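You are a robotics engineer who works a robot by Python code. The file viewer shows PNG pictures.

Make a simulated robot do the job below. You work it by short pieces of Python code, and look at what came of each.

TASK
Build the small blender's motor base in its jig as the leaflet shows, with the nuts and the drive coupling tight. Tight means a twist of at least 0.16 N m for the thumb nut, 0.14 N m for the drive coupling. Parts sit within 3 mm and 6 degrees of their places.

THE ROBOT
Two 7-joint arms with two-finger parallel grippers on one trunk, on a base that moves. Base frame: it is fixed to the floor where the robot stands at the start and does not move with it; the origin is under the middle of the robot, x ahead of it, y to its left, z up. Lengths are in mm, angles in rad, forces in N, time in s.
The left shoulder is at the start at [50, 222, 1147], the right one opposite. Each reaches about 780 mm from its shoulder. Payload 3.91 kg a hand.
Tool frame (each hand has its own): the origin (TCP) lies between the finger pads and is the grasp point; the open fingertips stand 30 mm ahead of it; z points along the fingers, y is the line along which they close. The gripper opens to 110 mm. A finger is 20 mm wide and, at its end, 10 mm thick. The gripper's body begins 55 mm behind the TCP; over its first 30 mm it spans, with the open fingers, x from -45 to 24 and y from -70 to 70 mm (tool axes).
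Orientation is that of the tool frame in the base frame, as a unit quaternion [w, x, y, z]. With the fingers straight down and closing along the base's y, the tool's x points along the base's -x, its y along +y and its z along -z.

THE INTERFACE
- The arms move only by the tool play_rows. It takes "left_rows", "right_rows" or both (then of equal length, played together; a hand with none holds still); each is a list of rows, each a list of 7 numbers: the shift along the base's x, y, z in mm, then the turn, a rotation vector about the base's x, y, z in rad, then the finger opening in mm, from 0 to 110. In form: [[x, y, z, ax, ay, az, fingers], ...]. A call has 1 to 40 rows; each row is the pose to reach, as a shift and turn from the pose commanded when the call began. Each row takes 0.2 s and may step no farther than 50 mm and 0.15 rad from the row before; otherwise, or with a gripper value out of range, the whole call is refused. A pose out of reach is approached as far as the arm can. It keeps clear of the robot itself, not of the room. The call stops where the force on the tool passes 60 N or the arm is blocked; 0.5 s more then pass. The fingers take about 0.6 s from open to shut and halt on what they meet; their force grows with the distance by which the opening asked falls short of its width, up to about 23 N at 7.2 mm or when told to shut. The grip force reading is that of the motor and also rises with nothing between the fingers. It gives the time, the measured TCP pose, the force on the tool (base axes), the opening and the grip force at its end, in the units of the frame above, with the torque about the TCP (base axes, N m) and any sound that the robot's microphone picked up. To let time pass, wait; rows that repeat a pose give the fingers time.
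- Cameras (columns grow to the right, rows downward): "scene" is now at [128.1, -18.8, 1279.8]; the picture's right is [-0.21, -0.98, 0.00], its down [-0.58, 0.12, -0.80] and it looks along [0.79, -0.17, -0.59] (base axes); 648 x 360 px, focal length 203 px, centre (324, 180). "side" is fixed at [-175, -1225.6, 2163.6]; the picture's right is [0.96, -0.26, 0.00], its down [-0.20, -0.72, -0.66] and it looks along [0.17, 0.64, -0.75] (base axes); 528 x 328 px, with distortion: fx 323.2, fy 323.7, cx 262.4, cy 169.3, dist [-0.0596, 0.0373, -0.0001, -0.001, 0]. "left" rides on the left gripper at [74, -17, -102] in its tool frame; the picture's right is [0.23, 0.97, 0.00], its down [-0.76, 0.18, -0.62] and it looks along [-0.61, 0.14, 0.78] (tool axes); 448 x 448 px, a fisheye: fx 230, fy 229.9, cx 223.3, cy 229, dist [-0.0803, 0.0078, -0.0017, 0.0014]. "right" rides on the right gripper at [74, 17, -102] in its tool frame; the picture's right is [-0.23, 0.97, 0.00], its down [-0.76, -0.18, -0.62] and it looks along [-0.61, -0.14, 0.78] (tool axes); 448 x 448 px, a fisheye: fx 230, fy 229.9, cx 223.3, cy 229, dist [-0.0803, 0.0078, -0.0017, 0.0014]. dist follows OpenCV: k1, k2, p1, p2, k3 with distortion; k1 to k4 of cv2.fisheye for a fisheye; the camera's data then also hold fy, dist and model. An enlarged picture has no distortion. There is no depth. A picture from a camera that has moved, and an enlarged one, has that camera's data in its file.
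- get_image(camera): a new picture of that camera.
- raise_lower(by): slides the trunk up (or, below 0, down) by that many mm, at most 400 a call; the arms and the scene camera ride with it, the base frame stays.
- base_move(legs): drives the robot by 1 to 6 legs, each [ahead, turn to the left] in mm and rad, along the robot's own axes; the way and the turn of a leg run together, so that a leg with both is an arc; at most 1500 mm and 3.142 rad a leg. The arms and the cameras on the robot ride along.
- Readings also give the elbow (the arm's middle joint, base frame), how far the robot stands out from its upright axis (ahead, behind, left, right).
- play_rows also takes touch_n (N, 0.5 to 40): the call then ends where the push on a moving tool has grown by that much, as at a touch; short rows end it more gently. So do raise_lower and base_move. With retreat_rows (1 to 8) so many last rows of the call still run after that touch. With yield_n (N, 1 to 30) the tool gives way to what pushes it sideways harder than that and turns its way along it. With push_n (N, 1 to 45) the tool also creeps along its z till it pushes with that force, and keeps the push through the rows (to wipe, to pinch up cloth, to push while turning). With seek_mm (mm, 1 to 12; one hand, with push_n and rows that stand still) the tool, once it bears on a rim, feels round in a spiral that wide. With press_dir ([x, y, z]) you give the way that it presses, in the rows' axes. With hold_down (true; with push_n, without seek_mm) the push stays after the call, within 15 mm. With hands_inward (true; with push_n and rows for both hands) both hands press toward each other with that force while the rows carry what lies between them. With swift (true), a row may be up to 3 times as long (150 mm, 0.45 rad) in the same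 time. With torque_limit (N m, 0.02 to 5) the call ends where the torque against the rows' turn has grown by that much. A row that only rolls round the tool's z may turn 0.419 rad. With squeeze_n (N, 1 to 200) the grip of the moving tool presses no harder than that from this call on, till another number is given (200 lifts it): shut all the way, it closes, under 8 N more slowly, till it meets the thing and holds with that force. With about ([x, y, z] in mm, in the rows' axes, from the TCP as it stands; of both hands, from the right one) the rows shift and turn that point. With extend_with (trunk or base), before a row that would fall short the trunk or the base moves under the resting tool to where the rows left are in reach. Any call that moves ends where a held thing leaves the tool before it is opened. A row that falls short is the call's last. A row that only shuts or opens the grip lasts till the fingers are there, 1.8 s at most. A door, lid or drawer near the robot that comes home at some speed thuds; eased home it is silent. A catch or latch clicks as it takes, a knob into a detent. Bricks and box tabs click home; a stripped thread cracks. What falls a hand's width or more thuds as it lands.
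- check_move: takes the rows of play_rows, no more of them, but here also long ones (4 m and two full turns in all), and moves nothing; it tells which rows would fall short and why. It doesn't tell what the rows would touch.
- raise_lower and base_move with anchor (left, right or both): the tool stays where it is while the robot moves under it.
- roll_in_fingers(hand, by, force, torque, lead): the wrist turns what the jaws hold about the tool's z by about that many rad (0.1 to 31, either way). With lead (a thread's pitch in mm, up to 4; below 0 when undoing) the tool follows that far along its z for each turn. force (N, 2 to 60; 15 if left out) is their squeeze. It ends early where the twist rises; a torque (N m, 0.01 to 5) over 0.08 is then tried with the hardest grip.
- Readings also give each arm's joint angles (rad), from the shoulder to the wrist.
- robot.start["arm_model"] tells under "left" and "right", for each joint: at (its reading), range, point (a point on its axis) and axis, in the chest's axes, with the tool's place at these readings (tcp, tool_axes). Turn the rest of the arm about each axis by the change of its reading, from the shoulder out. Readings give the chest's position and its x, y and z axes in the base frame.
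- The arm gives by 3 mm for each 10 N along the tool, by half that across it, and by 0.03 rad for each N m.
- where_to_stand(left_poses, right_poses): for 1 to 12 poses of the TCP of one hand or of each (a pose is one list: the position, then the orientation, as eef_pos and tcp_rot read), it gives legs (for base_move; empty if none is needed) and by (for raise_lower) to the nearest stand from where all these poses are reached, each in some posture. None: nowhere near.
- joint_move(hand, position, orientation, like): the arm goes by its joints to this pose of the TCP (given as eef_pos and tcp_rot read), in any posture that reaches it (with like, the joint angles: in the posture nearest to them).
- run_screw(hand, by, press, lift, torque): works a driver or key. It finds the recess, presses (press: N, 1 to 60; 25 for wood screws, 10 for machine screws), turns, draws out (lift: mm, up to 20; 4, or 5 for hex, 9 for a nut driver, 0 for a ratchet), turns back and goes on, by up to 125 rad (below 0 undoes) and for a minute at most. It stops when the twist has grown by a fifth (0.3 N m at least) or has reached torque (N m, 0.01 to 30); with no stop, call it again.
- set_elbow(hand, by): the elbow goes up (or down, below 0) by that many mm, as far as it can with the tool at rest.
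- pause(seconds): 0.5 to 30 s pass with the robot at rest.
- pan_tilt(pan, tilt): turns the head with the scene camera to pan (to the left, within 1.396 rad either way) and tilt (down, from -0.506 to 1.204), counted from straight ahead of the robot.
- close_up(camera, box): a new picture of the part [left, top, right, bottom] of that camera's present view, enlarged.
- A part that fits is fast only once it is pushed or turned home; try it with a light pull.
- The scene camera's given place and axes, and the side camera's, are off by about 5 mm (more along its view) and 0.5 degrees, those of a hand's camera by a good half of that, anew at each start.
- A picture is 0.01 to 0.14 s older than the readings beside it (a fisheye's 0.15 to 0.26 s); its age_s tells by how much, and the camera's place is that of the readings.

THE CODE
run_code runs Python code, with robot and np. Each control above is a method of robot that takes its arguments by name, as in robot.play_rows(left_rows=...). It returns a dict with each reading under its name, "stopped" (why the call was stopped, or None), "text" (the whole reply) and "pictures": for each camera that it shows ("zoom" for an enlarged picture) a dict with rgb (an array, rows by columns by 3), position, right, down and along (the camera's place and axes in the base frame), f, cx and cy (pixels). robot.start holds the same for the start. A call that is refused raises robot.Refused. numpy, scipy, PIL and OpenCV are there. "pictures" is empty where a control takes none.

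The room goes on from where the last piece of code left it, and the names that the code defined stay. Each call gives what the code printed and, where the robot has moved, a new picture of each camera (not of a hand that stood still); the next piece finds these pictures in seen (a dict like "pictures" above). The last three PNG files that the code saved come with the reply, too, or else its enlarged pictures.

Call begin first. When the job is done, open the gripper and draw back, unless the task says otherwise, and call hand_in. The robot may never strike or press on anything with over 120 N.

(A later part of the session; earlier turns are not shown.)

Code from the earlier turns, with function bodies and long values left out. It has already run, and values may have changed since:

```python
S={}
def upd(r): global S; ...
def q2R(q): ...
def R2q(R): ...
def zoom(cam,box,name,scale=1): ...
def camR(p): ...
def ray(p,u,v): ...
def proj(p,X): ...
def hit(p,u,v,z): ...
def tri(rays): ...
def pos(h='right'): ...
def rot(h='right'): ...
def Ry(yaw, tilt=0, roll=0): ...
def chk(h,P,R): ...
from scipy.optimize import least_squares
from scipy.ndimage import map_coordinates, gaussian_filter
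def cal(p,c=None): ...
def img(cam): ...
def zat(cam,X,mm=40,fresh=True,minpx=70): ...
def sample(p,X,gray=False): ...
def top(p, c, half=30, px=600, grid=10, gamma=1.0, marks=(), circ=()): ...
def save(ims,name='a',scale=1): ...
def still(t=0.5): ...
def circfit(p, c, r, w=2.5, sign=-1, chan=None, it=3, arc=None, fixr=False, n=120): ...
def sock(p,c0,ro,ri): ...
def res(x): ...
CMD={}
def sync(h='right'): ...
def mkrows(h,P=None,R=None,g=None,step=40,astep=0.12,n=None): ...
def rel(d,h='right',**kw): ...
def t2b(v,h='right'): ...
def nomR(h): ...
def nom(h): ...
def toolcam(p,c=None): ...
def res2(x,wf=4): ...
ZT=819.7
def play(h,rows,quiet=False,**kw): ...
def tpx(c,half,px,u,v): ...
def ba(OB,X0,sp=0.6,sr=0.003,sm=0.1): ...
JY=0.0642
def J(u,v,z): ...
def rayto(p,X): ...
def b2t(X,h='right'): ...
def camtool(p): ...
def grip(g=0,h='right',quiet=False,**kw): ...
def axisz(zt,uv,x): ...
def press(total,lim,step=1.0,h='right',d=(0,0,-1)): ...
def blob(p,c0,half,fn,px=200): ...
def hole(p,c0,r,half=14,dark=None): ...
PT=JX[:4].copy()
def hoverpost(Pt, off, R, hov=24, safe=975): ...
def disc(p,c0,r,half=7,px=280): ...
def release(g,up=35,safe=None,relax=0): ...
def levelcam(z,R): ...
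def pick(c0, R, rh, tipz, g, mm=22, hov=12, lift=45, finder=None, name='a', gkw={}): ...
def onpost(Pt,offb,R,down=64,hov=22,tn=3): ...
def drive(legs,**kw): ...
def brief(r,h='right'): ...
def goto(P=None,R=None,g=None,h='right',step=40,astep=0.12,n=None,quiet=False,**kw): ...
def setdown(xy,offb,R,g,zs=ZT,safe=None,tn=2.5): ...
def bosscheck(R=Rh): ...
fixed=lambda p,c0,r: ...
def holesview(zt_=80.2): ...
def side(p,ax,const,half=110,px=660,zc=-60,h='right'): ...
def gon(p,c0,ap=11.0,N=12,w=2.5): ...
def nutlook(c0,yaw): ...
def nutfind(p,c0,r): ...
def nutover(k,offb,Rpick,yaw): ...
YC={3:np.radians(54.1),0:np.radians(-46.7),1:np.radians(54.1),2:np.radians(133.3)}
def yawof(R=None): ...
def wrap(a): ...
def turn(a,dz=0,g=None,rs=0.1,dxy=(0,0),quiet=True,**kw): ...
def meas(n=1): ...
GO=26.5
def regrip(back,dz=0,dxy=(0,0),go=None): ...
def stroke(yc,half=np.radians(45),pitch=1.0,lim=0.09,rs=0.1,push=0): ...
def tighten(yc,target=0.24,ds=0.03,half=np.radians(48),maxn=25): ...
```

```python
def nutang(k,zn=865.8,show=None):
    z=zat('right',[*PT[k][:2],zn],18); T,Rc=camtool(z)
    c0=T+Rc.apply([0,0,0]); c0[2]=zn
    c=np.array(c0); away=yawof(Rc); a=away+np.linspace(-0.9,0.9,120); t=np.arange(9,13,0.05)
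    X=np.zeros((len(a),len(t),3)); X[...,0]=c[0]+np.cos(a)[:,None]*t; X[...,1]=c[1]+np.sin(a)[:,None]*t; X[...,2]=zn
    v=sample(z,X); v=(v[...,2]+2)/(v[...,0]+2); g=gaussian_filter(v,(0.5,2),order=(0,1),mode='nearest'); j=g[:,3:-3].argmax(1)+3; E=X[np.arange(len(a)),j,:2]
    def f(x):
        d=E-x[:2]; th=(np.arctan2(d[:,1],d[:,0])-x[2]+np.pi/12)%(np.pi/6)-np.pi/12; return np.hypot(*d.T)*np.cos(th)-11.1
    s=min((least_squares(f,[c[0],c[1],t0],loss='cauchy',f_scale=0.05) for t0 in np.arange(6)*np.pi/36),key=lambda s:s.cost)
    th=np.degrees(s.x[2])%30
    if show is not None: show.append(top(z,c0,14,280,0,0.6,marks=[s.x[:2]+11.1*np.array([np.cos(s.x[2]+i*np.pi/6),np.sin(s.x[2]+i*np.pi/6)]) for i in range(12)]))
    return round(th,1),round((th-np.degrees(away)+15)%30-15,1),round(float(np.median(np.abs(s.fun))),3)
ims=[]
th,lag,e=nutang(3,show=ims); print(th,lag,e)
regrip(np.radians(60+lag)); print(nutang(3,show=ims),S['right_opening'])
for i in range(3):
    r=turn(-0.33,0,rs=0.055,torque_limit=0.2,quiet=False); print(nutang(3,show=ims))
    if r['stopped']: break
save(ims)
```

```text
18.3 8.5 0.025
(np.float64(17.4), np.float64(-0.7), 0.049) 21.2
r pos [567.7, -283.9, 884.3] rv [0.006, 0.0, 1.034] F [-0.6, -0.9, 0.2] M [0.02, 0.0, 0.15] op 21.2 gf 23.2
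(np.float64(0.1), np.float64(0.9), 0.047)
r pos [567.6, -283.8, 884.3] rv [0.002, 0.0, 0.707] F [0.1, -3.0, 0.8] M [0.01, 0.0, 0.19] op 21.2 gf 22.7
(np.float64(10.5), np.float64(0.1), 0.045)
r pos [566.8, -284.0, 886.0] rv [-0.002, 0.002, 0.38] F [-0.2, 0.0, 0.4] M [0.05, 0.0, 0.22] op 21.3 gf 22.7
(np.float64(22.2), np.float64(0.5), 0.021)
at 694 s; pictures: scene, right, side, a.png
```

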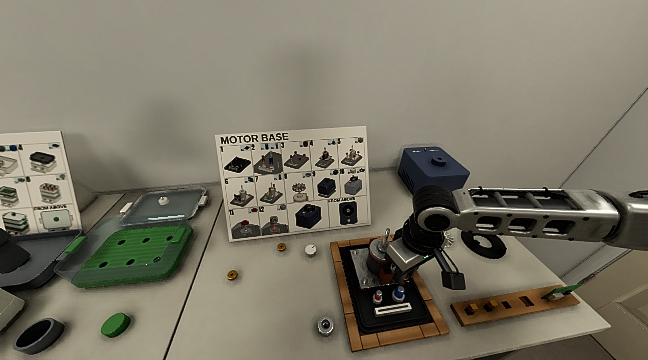

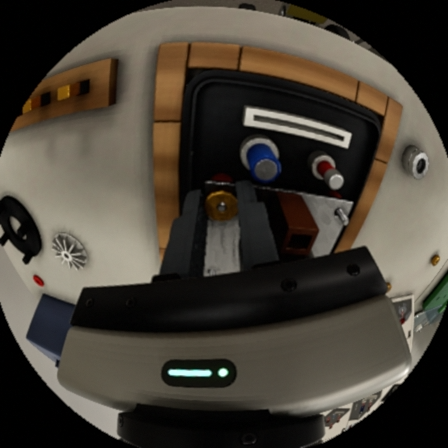

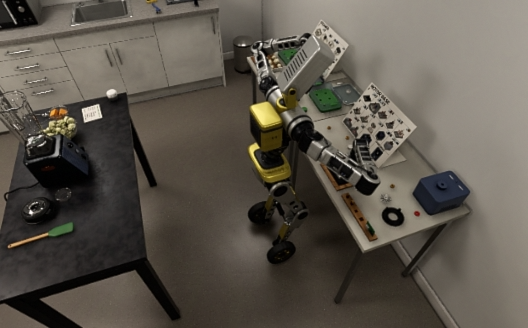

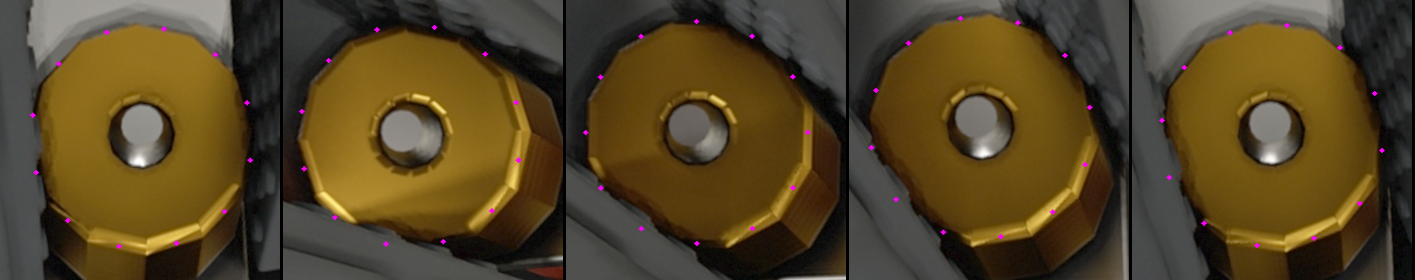

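```python
print([still()['right_moment'][2] for i in range(5)],nutang(3))
for i in range(2):
    r=turn(-0.11,0,rs=0.055,quiet=False); print([still()['right_moment'][2] for i in range(3)],nutang(3))
save([zat('right',t2b([0,0,25]),20)])
```

```text
[0.1, 0.07, 0.07, 0.09, 0.08] (np.float64(21.9), np.float64(0.4), 0.019)
r pos [566.9, -284.0, 886.0] rv [-0.002, 0.0, 0.277] F [0.3, 0.1, 1.2] M [0.02, 0.01, 0.27] op 21.3 gf 22.7
[0.13, 0.1, 0.08] (np.float64(16.4), np.float64(1.1), 0.021)
r pos [566.9, -284.0, 886.0] rv [-0.002, 0.0, 0.162] F [0.1, 0.4, 0.3] M [-0.02, 0.01, 0.2] op 21.5 gf 22.7
[0.06, 0.08, 0.05] (np.float64(15.2), np.float64(6.4), 0.023)
at 701 s; pictures: scene, right, side, a.png
```

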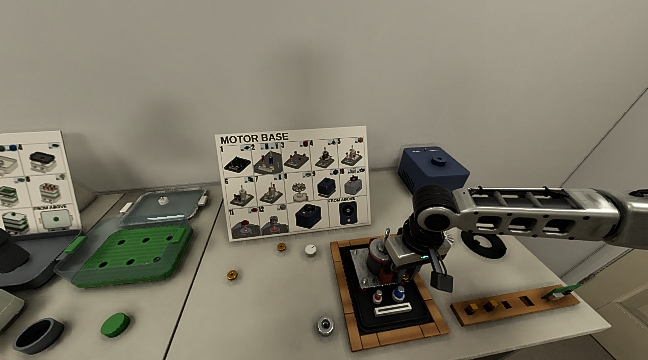

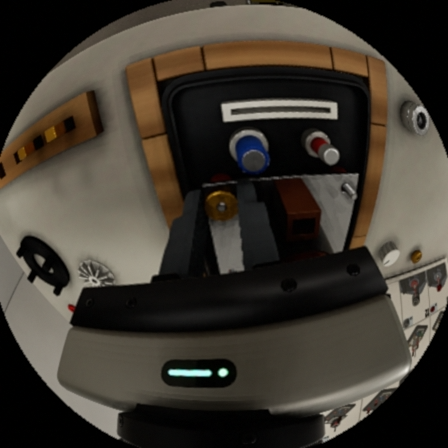

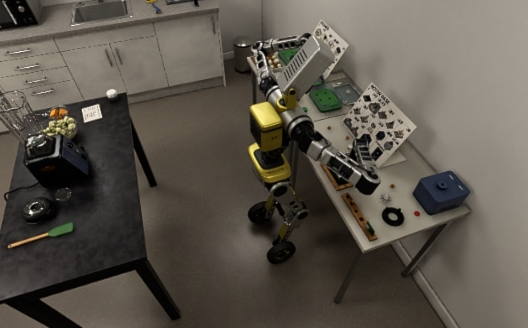

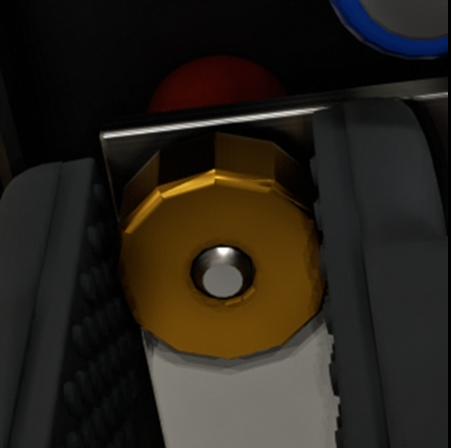

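```python
def leave(k):
    grip(GO,quiet=True); turn(wrap(YC[k]-yawof()),rs=0.2); rel([0,0,30],step=10,quiet=True); goto([*CMD['right'][0][:2],1040],quiet=True)
def getnut(c0,yaw0=JY):
    goto([c0[0],c0[1],1040],Ry(yaw0),quiet=True)
    z,c,th=nutlook(c0,yaw0)
    yaw=yaw0+(th-yaw0+np.pi/12)%(np.pi/6)-np.pi/12; R=Ry(yaw)
    c2,r2=pick(c,R,3.35,ZT+2.5,32,mm=20,finder=nutfind)
    return R,np.array([c2[0],c2[1],c2[2]-12.55])
leave(3)
Rn,offn=getnut([762,-400,832.3])
```

```text
nut [ 759.6  -398.97  832.3 ] 1.8 11.43 0.04 [ 759.99 -399.23  832.3 ] 3.37
seen [ 761.28 -400.02  832.3 ] 3.3 0.05 tool [ 760.7  -399.39  874.17]
r pos [762.0, -400.6, 852.0] rv [-0.006, -0.002, 0.032] F [0.6, -0.2, 0.2] M [-0.01, -0.02, 0.0] op 32.1 gf 0.0
r pos [762.0, -400.7, 851.8] rv [-0.006, -0.002, 0.032] F [0.3, -0.1, 0.6] M [-0.04, 0.02, 0.02] op 22.1 gf 23.5 meanF [-0.12, 0.25, 0.08]
r pos [760.9, -398.7, 896.8] rv [-0.004, -0.002, 0.032] F [0.6, 0.5, -0.4] M [0.03, 0.03, 0.01] op 22.1 gf 22.9 meanF [-0.01, 0.06, 0.13]
expected [ -0.36   0.34 -19.7 ] found [  0.32  -0.27 -19.7 ] 3.33 0.05
at 716 s; pictures: scene, right, side, a.png
```

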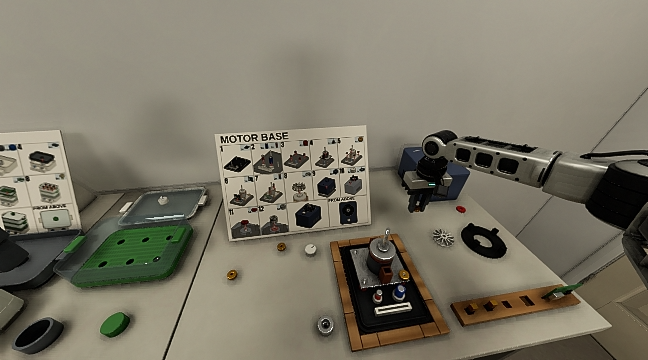

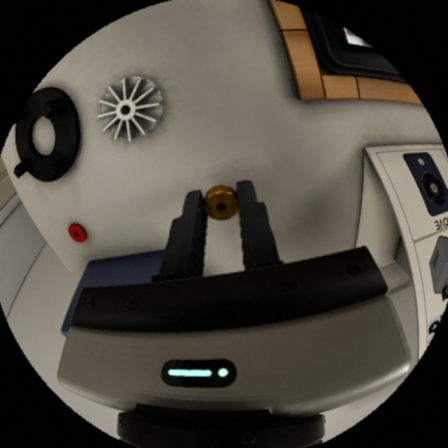

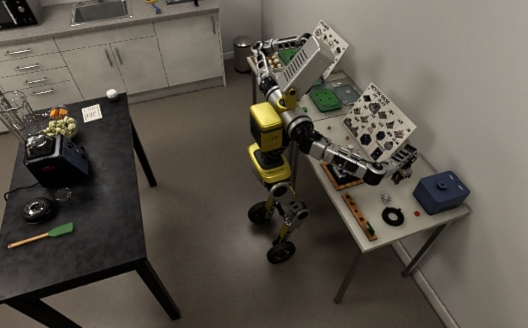

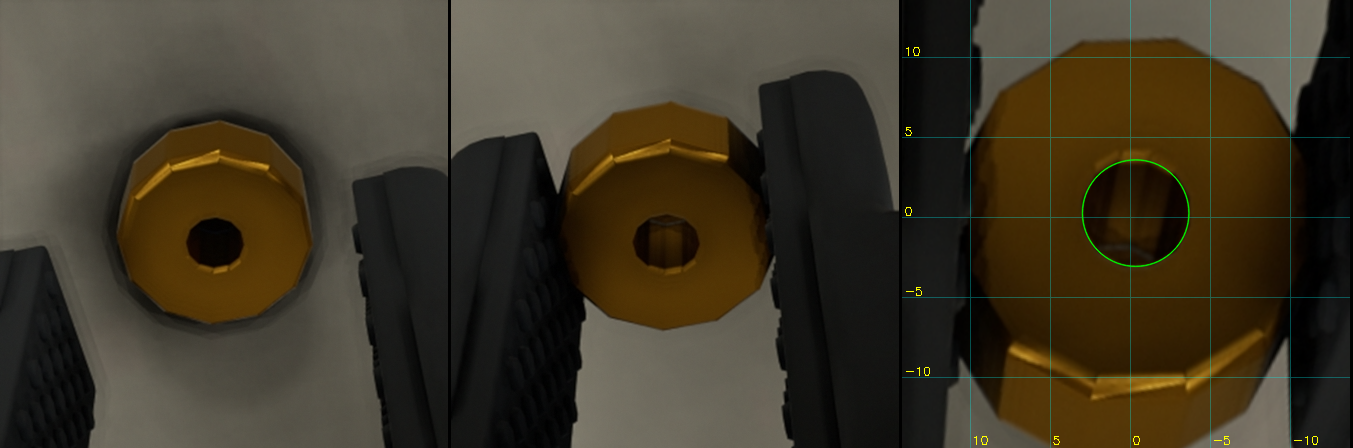

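```python
def seatnut(k,offn,Rn):
    z,c,B,d,im=nutover(k,offn,Rn,YC[k])
    if np.hypot(*d[:2])>3.2: save([z,im]); raise Exception('check')
    rel([d[0],d[1],d[2]+4],step=5,quiet=True)
    r=rel([0,0,-20],step=1,touch_n=3); u=pos()[2]+offn[2]; print('underside',u)
    if u>862:
        r=play('right',[[0,0,0,0,0,0,0]]*10,push_n=5,seek_mm=2.5); print('underside',pos()[2]+offn[2])
    else: press(3,3)
    save([z,im,zat('right',t2b([0,0,25]),20)])
goto([*CMD['right'][0][:2],1040],quiet=True); goto([690,-360,1040],Ry(1.2),quiet=True)
seatnut(2,offn,Rn)
```

```text
tip [ 643.54 -279.69  868.3 ] 0.34 part [ 644.39 -278.98  892.86]
r pos [643.1, -279.4, 889.2] rv [-0.0, 0.003, 2.323] F [-0.3, 0.2, 0.1] M [0.01, -0.01, 0.02] op 22.1 gf 23.3 stopped in row 19 (right hand): the force on the tool changed by as much as was asked
underside 856.95
[ 643.1 -279.5  889.2] [-0.02  2.23  2.1 ] 22.1
[ 643.1 -279.5  889.2] [-0.89  2.65  4.79] 22.1
at 736 s; pictures: scene, right, side, a.png
```

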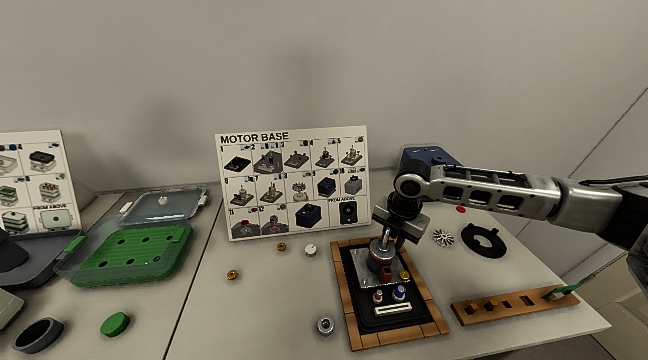

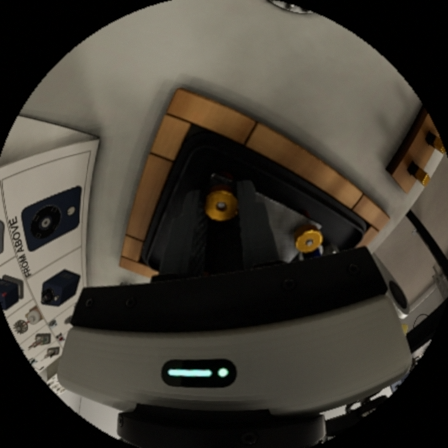

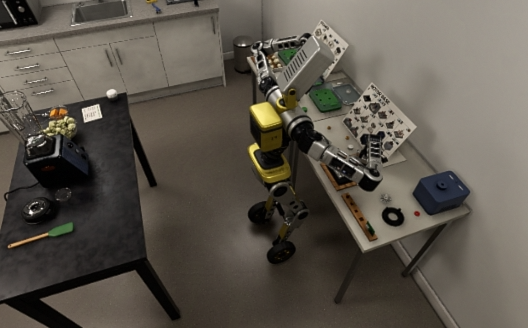

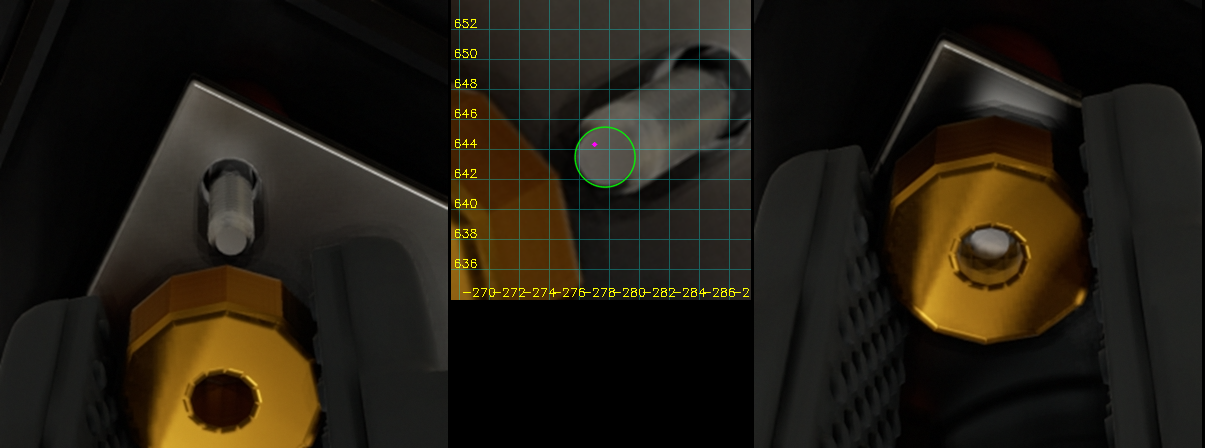

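```python
def sounds(r): return [l for l in r['text'].split('\n') if l.startswith('heard')]
def rundown(k,n=22,first=True):
    yc=YC[k]; half=np.radians(45); lag=0
    if first:
        r=turn(-np.radians(45),-0.12,torque_limit=0.15)
    for i in range(n):
        F,M=meas(); adj=np.clip(F[:2]*0.1,-0.4,0.4)
        th,lag,e=nutang(k); lag=np.radians(lag) if e<0.08 and abs(lag)>2.5 else 0
        back=np.floor((wrap(yc+half-yawof())-lag+0.08)/(np.pi/6))*np.pi/6+lag
        r=regrip(back,np.clip(F[2]*0.3,-1,1.5),adj)
        a=-np.floor((wrap(yawof()-(yc-half))+0.08)/(np.pi/6))*np.pi/6
        if first and i<2: rel([0,0,-0.7],quiet=True)
        r=turn(a,a/2/np.pi,rs=0.1,torque_limit=0.2); Mz=r['right_moment'][2]
        print(i,'lag',round(np.degrees(lag)),'turn',round(np.degrees(a)),'z',pos()[2],'op',S['right_opening'],'F',r['right_contact_force'],'Mz',Mz,*sounds(r))
        if r['stopped'] or Mz>0.13 or sounds(r): break
def finish(k,target=0.23,n=3):
    yc=YC[k]; half=np.radians(45)
    for j in range(n):
        F,M=meas(); th,lag,e=nutang(k); lag=np.radians(lag)
        back=np.floor((wrap(yc+half-yawof())-lag+0.08)/(np.pi/6))*np.pi/6+lag
        regrip(back,np.clip(F[2]*0.3,-1,1.5),np.clip(F[:2]*0.1,-0.4,0.4)); th0,lag0,e=nutang(k); print('regrip',th0,lag0,e,S['right_opening'])
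        while wrap(yawof()-yc)-0.165>-half-0.05:
            r=turn(-0.165,0,rs=0.055); Mz=r['right_moment'][2]; th,lag,e=nutang(k); moved=(th0-th+8)%30-8; th0=th
            print('Mz',Mz,'nut turned',round(moved,1),'of 9.5; lag',lag,e,*sounds(r))
            if sounds(r): return
            if moved<4.5 and Mz>0.17: print('tight'); return
            if Mz>0.31: print('tight'); return
            if abs(lag)>5: break
rundown(2)
save([zat('right',t2b([0,0,25]),20)])
```

```text
0 lag 0 turn -90 z 888.3 op 22.0 F [0.2, 0.8, 2.9] Mz 0.04
1 lag 0 turn -90 z 888.3 op 21.8 F [0.0, -0.6, 2.8] Mz 0.03
2 lag 0 turn -90 z 887.5 op 21.8 F [-0.7, -0.3, 0.3] Mz 0.01
3 lag 0 turn -90 z 887.3 op 22.1 F [-1.1, -0.3, -0.2] Mz 0.02
4 lag 0 turn -90 z 886.4 op 22.1 F [1.1, 3.3, -0.6] Mz 0.03
5 lag 0 turn -90 z 886.5 op 22.0 F [0.8, -0.6, 0.0] Mz 0.02
6 lag 0 turn -90 z 886.2 op 21.7 F [-0.1, 0.6, -0.5] Mz 0.02
7 lag 0 turn -90 z 886.3 op 22.2 F [-0.6, 1.0, -0.4] Mz -0.02
8 lag 0 turn -90 z 886.9 op 21.9 F [-0.9, -0.1, 0.3] Mz 0.02
9 lag 0 turn -90 z 886.5 op 22.1 F [-0.6, -0.5, 0.0] Mz 0.0
10 lag 0 turn -90 z 886.4 op 21.8 F [0.0, 0.8, 0.2] Mz 0.06
11 lag 0 turn -90 z 885.9 op 22.0 F [-0.7, -0.4, 0.1] Mz 0.01
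12 lag 0 turn -90 z 884.8 op 22.3 F [-0.2, 0.1, 0.0] Mz 0.01
13 lag 0 turn -90 z 884.9 op 21.9 F [0.1, -0.1, 0.6] Mz 0.0
14 lag 0 turn -90 z 886.8 op 22.0 F [0.1, -0.4, 2.9] Mz 0.07
15 lag 0 turn -90 z 886.1 op 22.3 F [-0.8, 0.1, 0.2] Mz 0.16
at 867 s; pictures: scene, right, side, a.png
```

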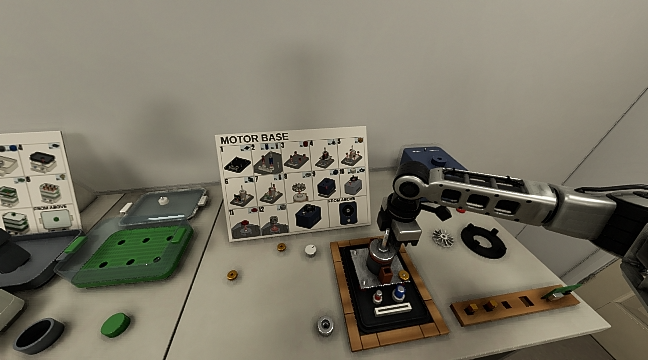

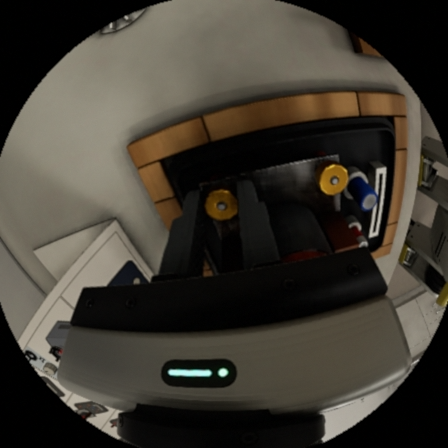

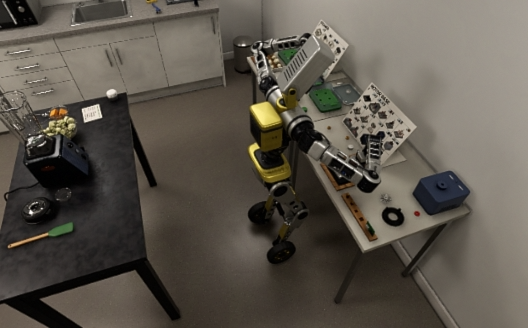

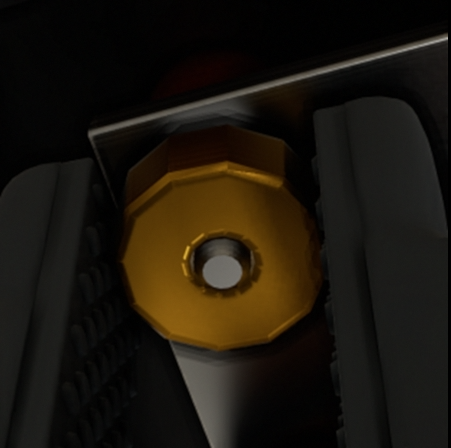

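```python
finish(2)
```

```text
regrip 28.7 -0.2 0.024 22.1
Mz 0.13 nut turned 3.1 of 9.5; lag 6.1 0.023
regrip 26.1 -0.2 0.018 22.2
Mz 0.09 nut turned 2.8 of 9.5; lag 6.3 0.032
regrip 24.8 0.9 0.023 21.8
Mz 0.1 nut turned 2.3 of 9.5; lag 7.4 0.029
at 881 s; pictures: scene, right, side, 1384_zoom.png, 1390_zoom.png, 1393_zoom.png
```

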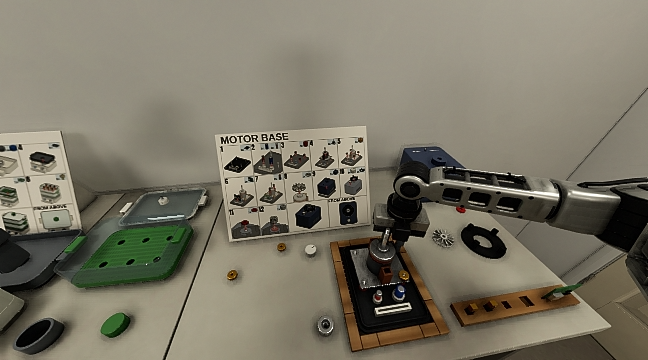

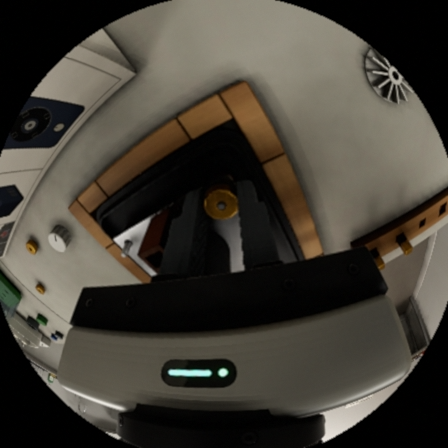

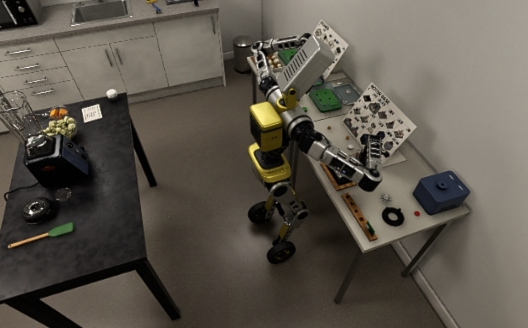

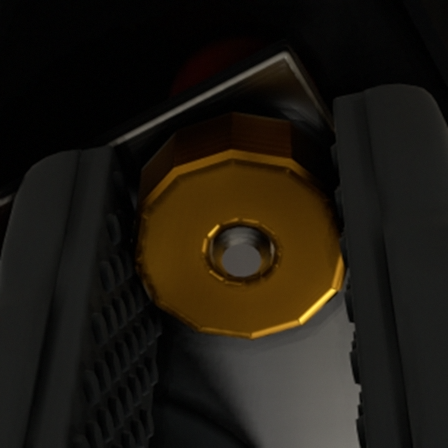

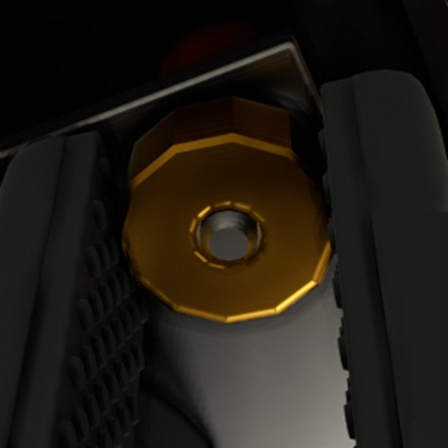

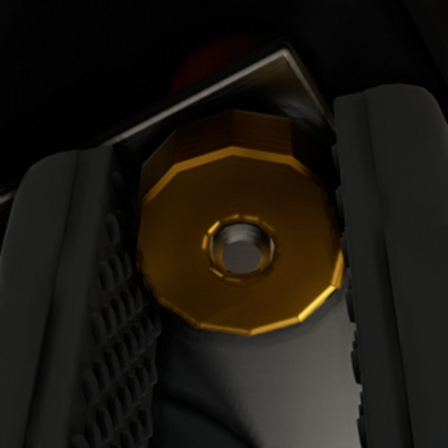

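```python
def nutpos(k,zn=865.8):
    z=zat('right',[*PT[k][:2],zn],18); zt=toolcam(z['raw']); zz=pos()[2]-868.3
    c,r,e=disc(zt,[0,0,zz],2.0,half=6); return c,round(e,2)
print(CMD['right'][0],nutpos(2))
th,lag,e=nutang(2); 
regrip(np.radians(lag))
for dz in (0,-0.8,-0.8,2.4,0.8,0.8):
    grip(GO,quiet=True); rel([0,0,dz],quiet=True); r=grip(0,quiet=True); r=still()
    print(CMD['right'][0],pos(),S['right_opening'],S['right_finger_force'],r['right_mean force'],nutang(2))
save([zat('right',t2b([0,0,25]),20)])
```

```text
[ 643.19 -279.21  885.73] (array([ 0.41,  0.06, 18.  ]), np.float64(0.45))
[ 643.19 -279.21  885.73] [ 642.9 -279.8  886.3] 22.1 23.1 [-0.21, 0.04, 0.1] (np.float64(24.0), np.float64(1.8), 0.021)
[ 643.19 -279.21  884.93] [ 642.7 -280.4  885.7] 22.0 22.9 [-0.05, -0.48, -0.25] (np.float64(24.1), np.float64(1.9), 0.016)
[ 643.19 -279.21  884.13] [ 642.7 -280.4  885.7] 22.2 23.0 [-0.18, -0.17, -0.19] (np.float64(24.0), np.float64(1.9), 0.016)
[ 643.19 -279.21  886.53] [ 642.9 -279.6  886.5] 21.8 22.8 [0.4, -0.19, -0.1] (np.float64(24.2), np.float64(1.9), 0.022)
[ 643.19 -279.21  887.33] [ 643.6 -279.9  888.7] 21.7 22.9 [-0.14, -0.37, 0.32] (np.float64(24.7), np.float64(2.4), 0.036)
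[ 643.19 -279.21  888.13] [ 643.6 -279.9  888.7] 22.1 22.8 [-0.2, -0.07, 0.19] (np.float64(24.7), np.float64(2.4), 0.036)
at 898 s; pictures: scene, right, side, a.png
```

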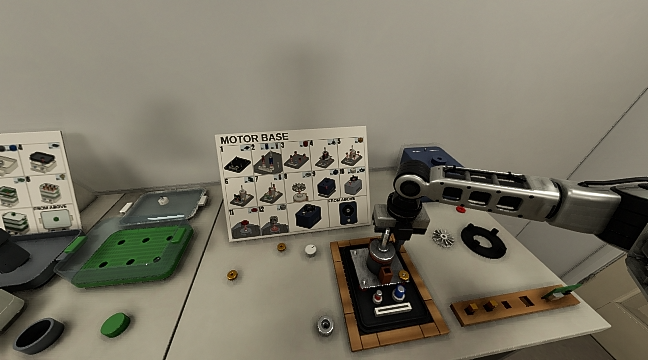

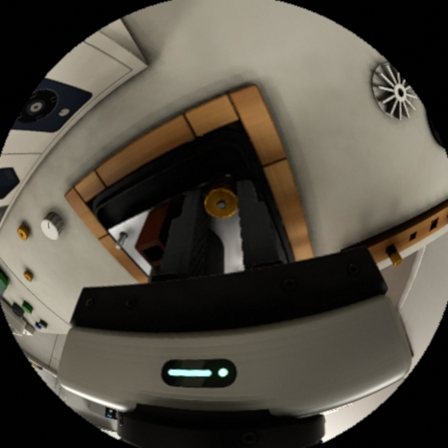

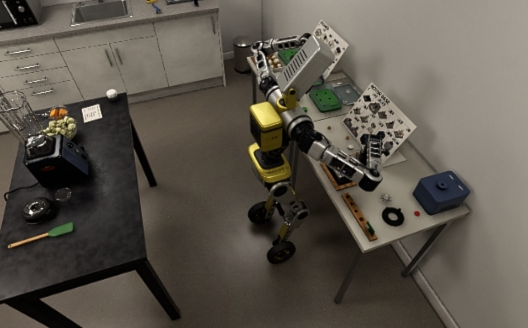

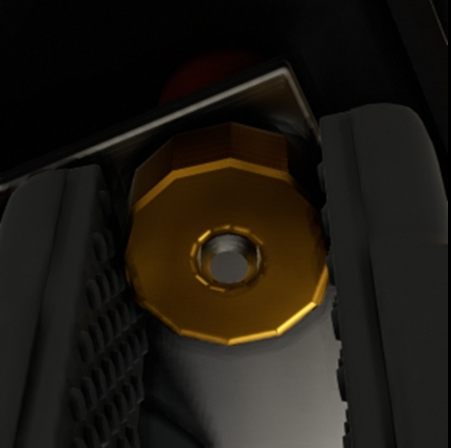

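```python
grip(GO,quiet=True); rel([0,0,-2.4],quiet=True)
print(np.degrees(wrap(yawof()-YC[2])))
turn(wrap(YC[2]+np.radians(46)-yawof()),rs=0.2)
for i in range(13):
    r=grip(0,quiet=True); r=still(); ops=[r['right_opening']]
    print(round(np.degrees(wrap(yawof()-YC[2]))),ops,r['right_moment'][2],nutang(2)[:2])
    grip(GO,quiet=True)
    if i<12: turn(-np.radians(7.5),rs=0.2)
save([zat('right',t2b([0,0,25]),20)],scale=0.5)
```

```text
38.671533517231794
46 [22.0] 0.0 (np.float64(24.0), np.float64(-5.5))
38 [22.1] -0.01 (np.float64(24.2), np.float64(2.3))
31 [21.7] -0.01 (np.float64(24.4), np.float64(10.0))
23 [20.9] -0.01 (np.float64(24.1), np.float64(-12.7))
16 [20.6] -0.01 (np.float64(23.2), np.float64(-6.3))
8 [21.3] 0.02 (np.float64(22.9), np.float64(1.0))
1 [21.8] 0.03 (np.float64(22.5), np.float64(8.1))
-7 [21.8] 0.04 (np.float64(22.8), np.float64(-14.2))
-14 [21.8] -0.01 (np.float64(1.1), np.float64(1.8))
-22 [20.9] -0.03 (np.float64(22.3), np.float64(0.7))
-29 [20.8] 0.02 (np.float64(29.9), np.float64(-14.8))
-37 [21.2] 0.05 (np.float64(22.4), np.float64(-14.3))
-44 [21.9] -0.02 (np.float64(23.0), np.float64(-6.4))
at 934 s; pictures: scene, right, side, a.png
```

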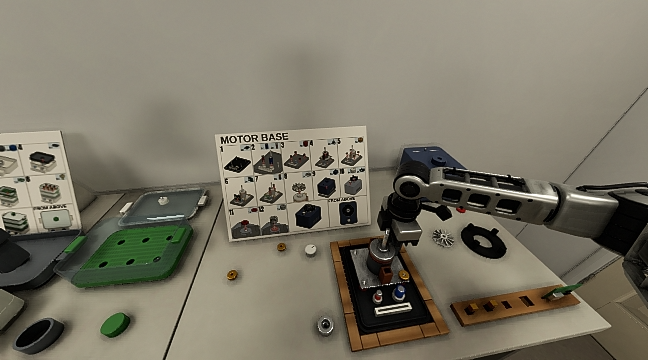

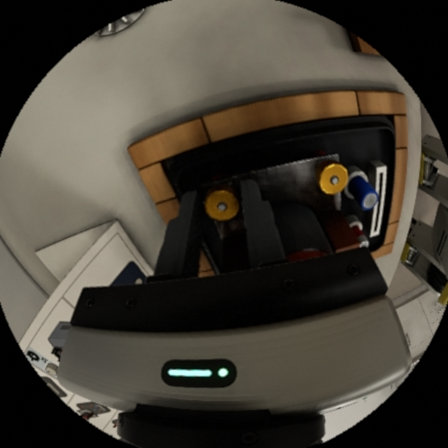

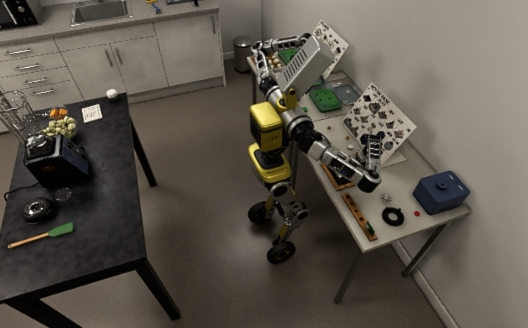

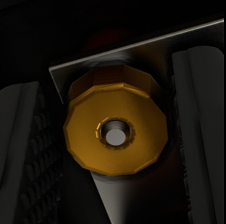

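```python
def final(k,step=0.165,maxM=0.27):
    yc=YC[k]; half=np.radians(47)
    grip(0,quiet=True); th0,lag0,e=nutang(k); print('grip',th0,lag0,S['right_opening']); hi=0
    while wrap(yawof()-yc)-step>-half:
        r=turn(-step,0,rs=0.055); Mz=r['right_moment'][2]; th,lag,e=nutang(k); moved=(th0-th+8)%30-8; th0=th; hi=max(hi,Mz)
        print('Mz',Mz,'nut turned',round(moved,1),'of 9.5; op',S['right_opening'],'e',e,*sounds(r))
        if sounds(r) or Mz>maxM: break
        if moved<4 and S['right_opening']>21.6: break
    return hi
turn(wrap(YC[2]+np.radians(18)-yawof()),rs=0.2)
final(2)
save([zat('right',t2b([0,0,25]),20)],scale=0.5)
```

```text
grip 24.3 -7.3 20.5
Mz 0.17 nut turned 10.5 of 9.5; op 20.5 e 0.039
Mz 0.22 nut turned 9.5 of 9.5; op 20.5 e 0.032
Mz 0.22 nut turned 8.9 of 9.5; op 20.5 e 0.035
Mz 0.28 nut turned 8.6 of 9.5; op 20.5 e 0.039
at 940 s; pictures: scene, right, side, a.png
```

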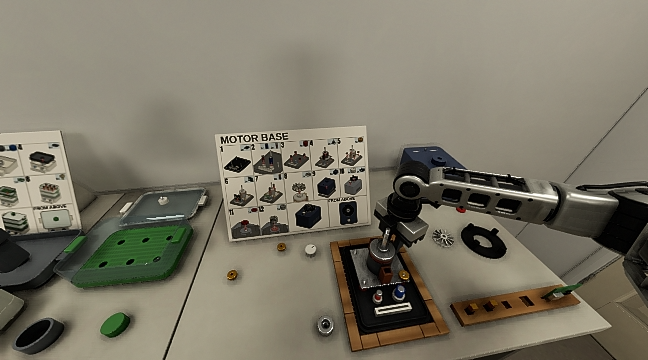

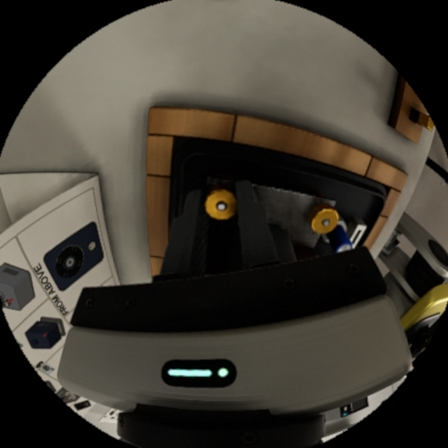

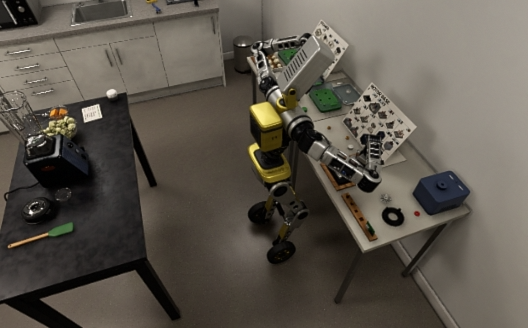

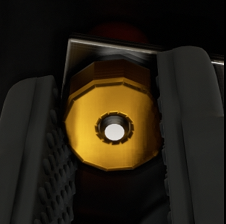

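```python
leave(2)
goto([640,-250,1045],Ry(1.2),quiet=True)
Rn,offn=getnut([692,4,832.3],0.3)
```

```text
nut [689.03   6.28 832.3 ] 1.1 11.45 0.06 [689.61   6.39 832.3 ] 3.45
seen [689.86   4.94 832.3 ] 3.35 0.04 tool [689.81   6.63 873.97]
r pos [689.5, 4.8, 852.7] rv [0.0, -0.004, 0.547] F [0.2, 0.2, 0.3] M [0.0, -0.01, -0.03] op 31.6 gf 0.0
r pos [689.5, 4.8, 852.5] rv [0.0, -0.004, 0.547] F [0.6, 0.7, -0.2] M [0.0, 0.04, 0.0] op 20.3 gf 23.5 meanF [-0.02, -0.16, 0.17]
r pos [688.9, 5.5, 897.8] rv [0.0, -0.004, 0.547] F [0.7, -0.1, 0.1] M [0.0, -0.01, -0.01] op 20.3 gf 23.3 meanF [0.0, -0.14, 0.08]
expected [  0.18   0.07 -20.05] found [ -0.26  -0.36 -20.05] 3.34 0.0
at 957 s; pictures: scene, right, side, a.png
```

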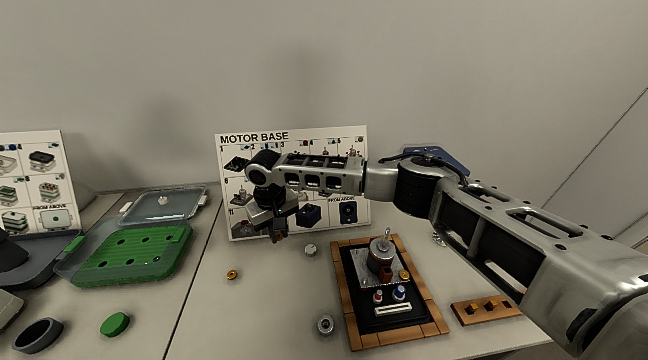

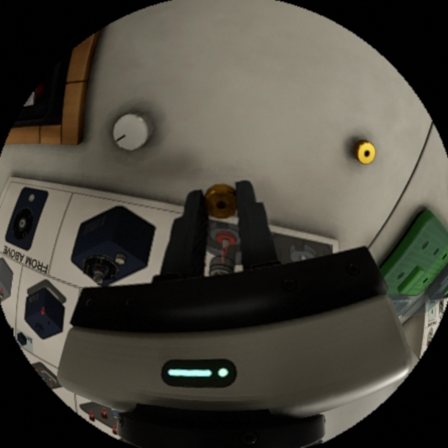

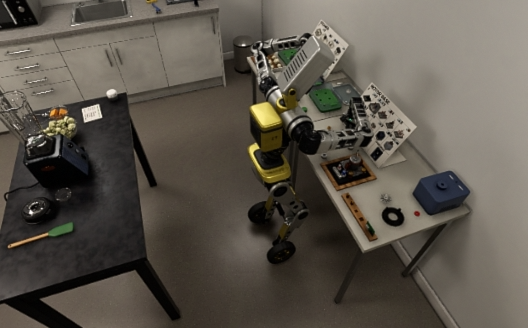

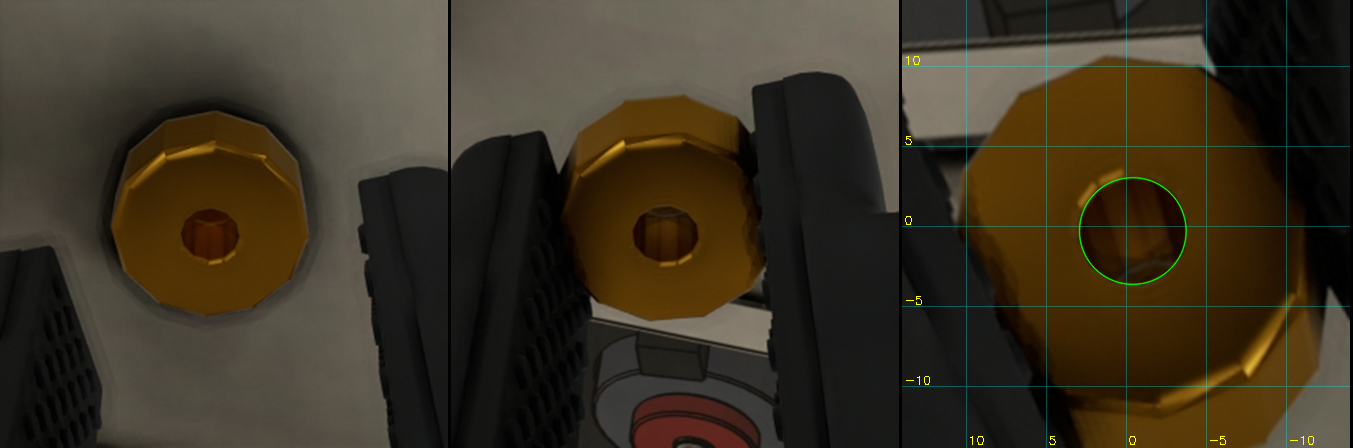

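```python
seatnut(1,offn,Rn)
save([zat('scene',[615,-220,975],70),zat('side',[615,-220,975],90)],'b')
```

```text
tip [ 636.92 -188.15  868.3 ] 0.61 part [ 637.8  -186.84  893.32]
r pos [636.6, -187.3, 889.0] rv [0.0, 0.002, 0.943] F [0.3, 0.5, -0.1] M [0.01, -0.09, -0.03] op 20.3 gf 23.4 stopped in row 16 (right hand): the force on the tool changed by as much as was asked
underside 856.4000000000001
[ 636.6 -187.3  889. ] [0.71 0.02 2.56] 20.3
[ 636.6 -187.3  889. ] [-0.7  -0.56  4.52] 20.3
at 972 s; pictures: scene, right, side, a.png, b.png
```

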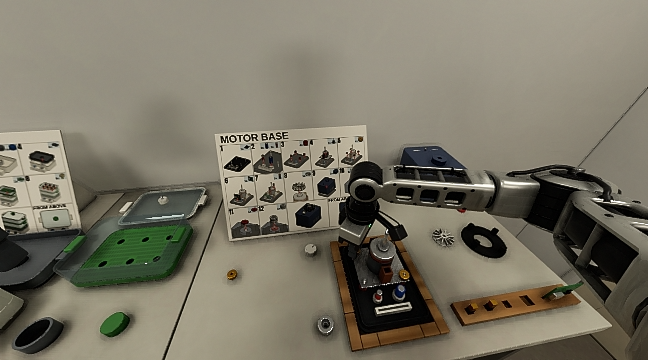

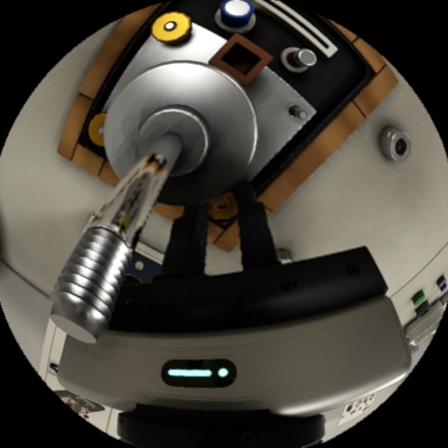

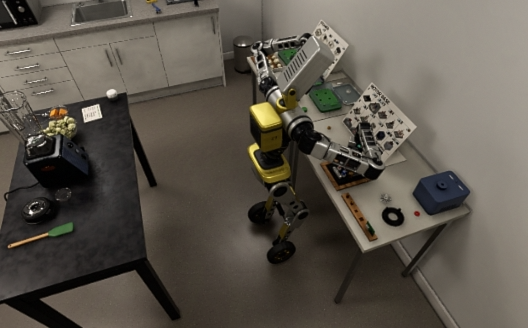

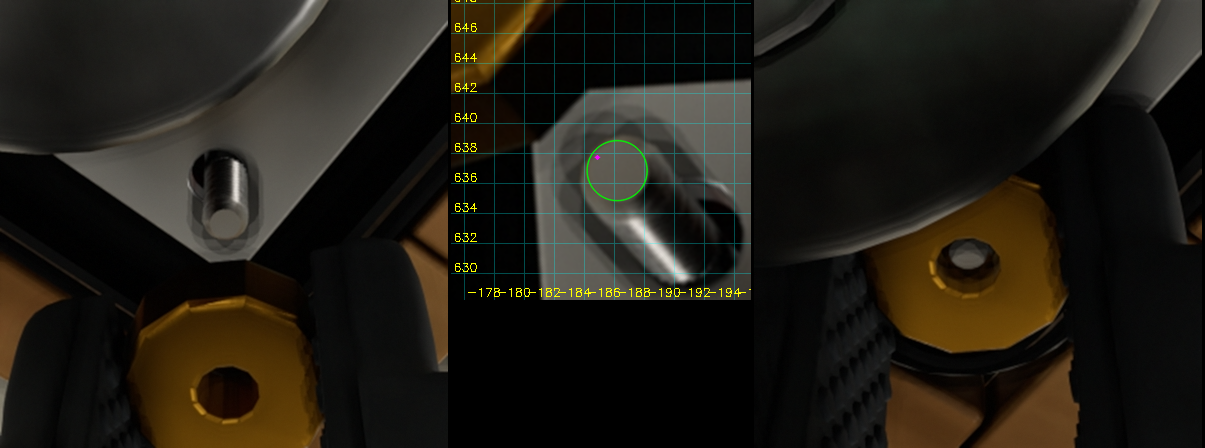

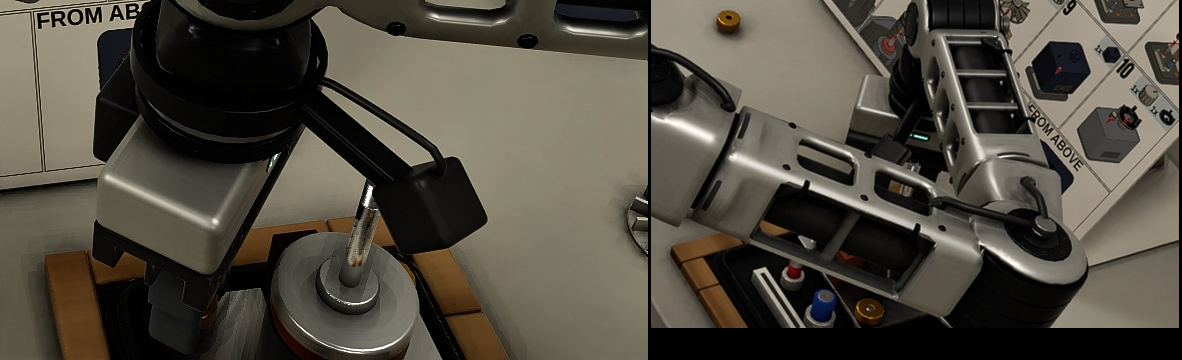

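```python
def regrip(back,dz=0,dxy=(0,0),go=None):
    go=go or GO
    grip(go,quiet=True)
    r=turn(back,dz,g=go,rs=0.13,dxy=dxy,torque_limit=0.15)
    if r['stopped']: raise Exception('stopped')
    play('right',[[0,0,0,0,0,0,go]],quiet=True)
    return grip(0,quiet=True)
def rundown(k,n=22,first=True,stopM=0.13,lim=0.2,pitch=1.0):
    yc=YC[k]; half=np.radians(45); q=np.pi/4
    if first:
        r=turn(-q,-0.12,torque_limit=0.15)
    for i in range(n):
        F,M=meas(); adj=np.clip(F[:2]*0.1,-0.4,0.4)
        back=np.floor((wrap(yc+half-yawof())+0.08)/q)*q
        r=regrip(back,np.clip(F[2]*0.3,-1,1.5),adj)
        a=-(wrap(yawof()-(yc-half)))
        a=-back if abs(a+back)<0.1 else a
        if first and i<2: rel([0,0,-0.7],quiet=True)
        r=turn(a,a/2/np.pi*pitch,rs=0.1,torque_limit=lim); Mz=r['right_moment'][2]
        print(i,'turn',round(np.degrees(a)),'z',pos()[2],'op',S['right_opening'],'F',r['right_contact_force'],'Mz',Mz,*sounds(r))
        if r['stopped'] or Mz>stopM or sounds(r): break
rundown(1)
save([zat('right',t2b([0,0,25]),20)],scale=0.6)
```

```text
0 turn -90 z 890.2 op 20.5 F [0.7, 0.1, 0.9] Mz 0.05
1 turn -90 z 888.0 op 20.7 F [-0.3, 0.6, 3.1] Mz 0.06
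2 turn -90 z 888.1 op 20.4 F [-1.1, -0.2, 0.3] Mz 0.03
3 turn -90 z 888.2 op 20.4 F [0.3, 0.2, 0.8] Mz 0.02
4 turn -90 z 888.5 op 20.6 F [-0.9, 0.1, -0.4] Mz -0.03
5 turn -90 z 887.2 op 20.7 F [0.0, -0.4, -0.2] Mz -0.02
6 turn -90 z 886.9 op 20.4 F [-0.3, 0.0, -0.1] Mz 0.03
7 turn -90 z 888.1 op 20.5 F [0.7, -0.4, 0.3] Mz -0.03
8 turn -90 z 886.3 op 20.5 F [0.1, -0.2, -0.2] Mz 0.03
9 turn -90 z 886.4 op 20.8 F [0.5, -0.7, 2.8] Mz 0.04
10 turn -90 z 887.5 op 20.7 F [0.0, 0.5, -0.1] Mz 0.05
11 turn -90 z 886.8 op 20.3 F [0.6, 0.9, 0.4] Mz 0.01
12 turn -90 z 886.9 op 20.6 F [0.1, -0.2, 0.4] Mz 0.03
13 turn -90 z 886.4 op 20.4 F [-0.3, 0.3, 0.1] Mz 0.02
14 turn -90 z 886.3 op 20.4 F [0.6, -0.1, 0.3] Mz 0.08
15 turn -90 z 886.7 op 20.6 F [-0.2, -0.6, -0.8] Mz 0.14
at 1119 s; pictures: scene, right, side, a.png
```

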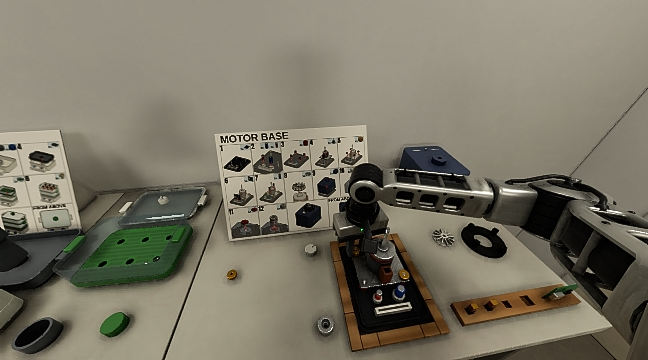

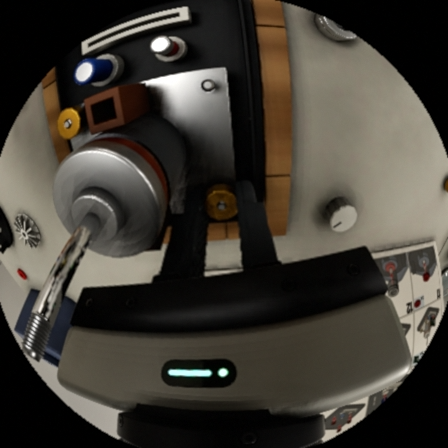

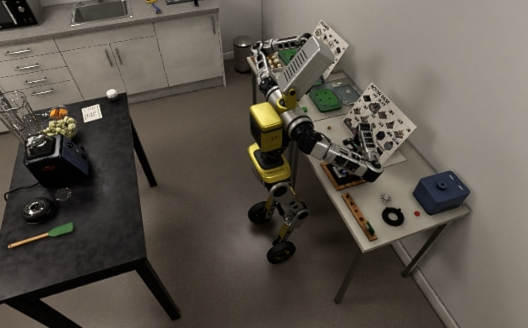

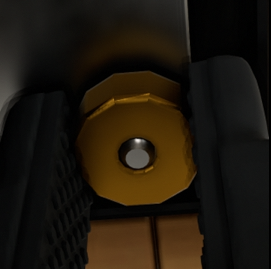

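```python
def final(k,step=0.165,maxM=0.27):
    yc=YC[k]; half=np.radians(47)
    grip(0,quiet=True); op0=S['right_opening']; print('grip',op0); Ms=[]
    while wrap(yawof()-yc)-step>-half:
        r=turn(-step,0,rs=0.055); Mz=r['right_moment'][2]; Ms.append(Mz)
        print('Mz',Mz,'op',S['right_opening'],'F',r['right_contact_force'],*sounds(r))
        if sounds(r) or (len(Ms)>1 and np.mean(Ms[-2:])>=0.245) or Mz>0.3: break
        if S['right_opening']>op0+0.7: print('slipping'); break
    return Ms
regrip(np.pi/2); final(1)
```

```text
grip 20.4
Mz 0.2 op 20.4 F [-0.7, 0.0, -0.6]
Mz 0.21 op 20.4 F [-0.2, -0.5, -0.8]
Mz 0.06 op 20.4 F [-0.2, -0.3, -2.1]
Mz 0.2 op 20.6 F [-0.6, -0.1, -2.3]
Mz 0.21 op 20.6 F [-1.2, -0.7, -0.5]
Mz 0.24 op 20.6 F [0.9, 0.4, -0.3]
Mz 0.31 op 20.6 F [-0.1, -1.1, 0.5]
at 1131 s; pictures: scene, right, side
```

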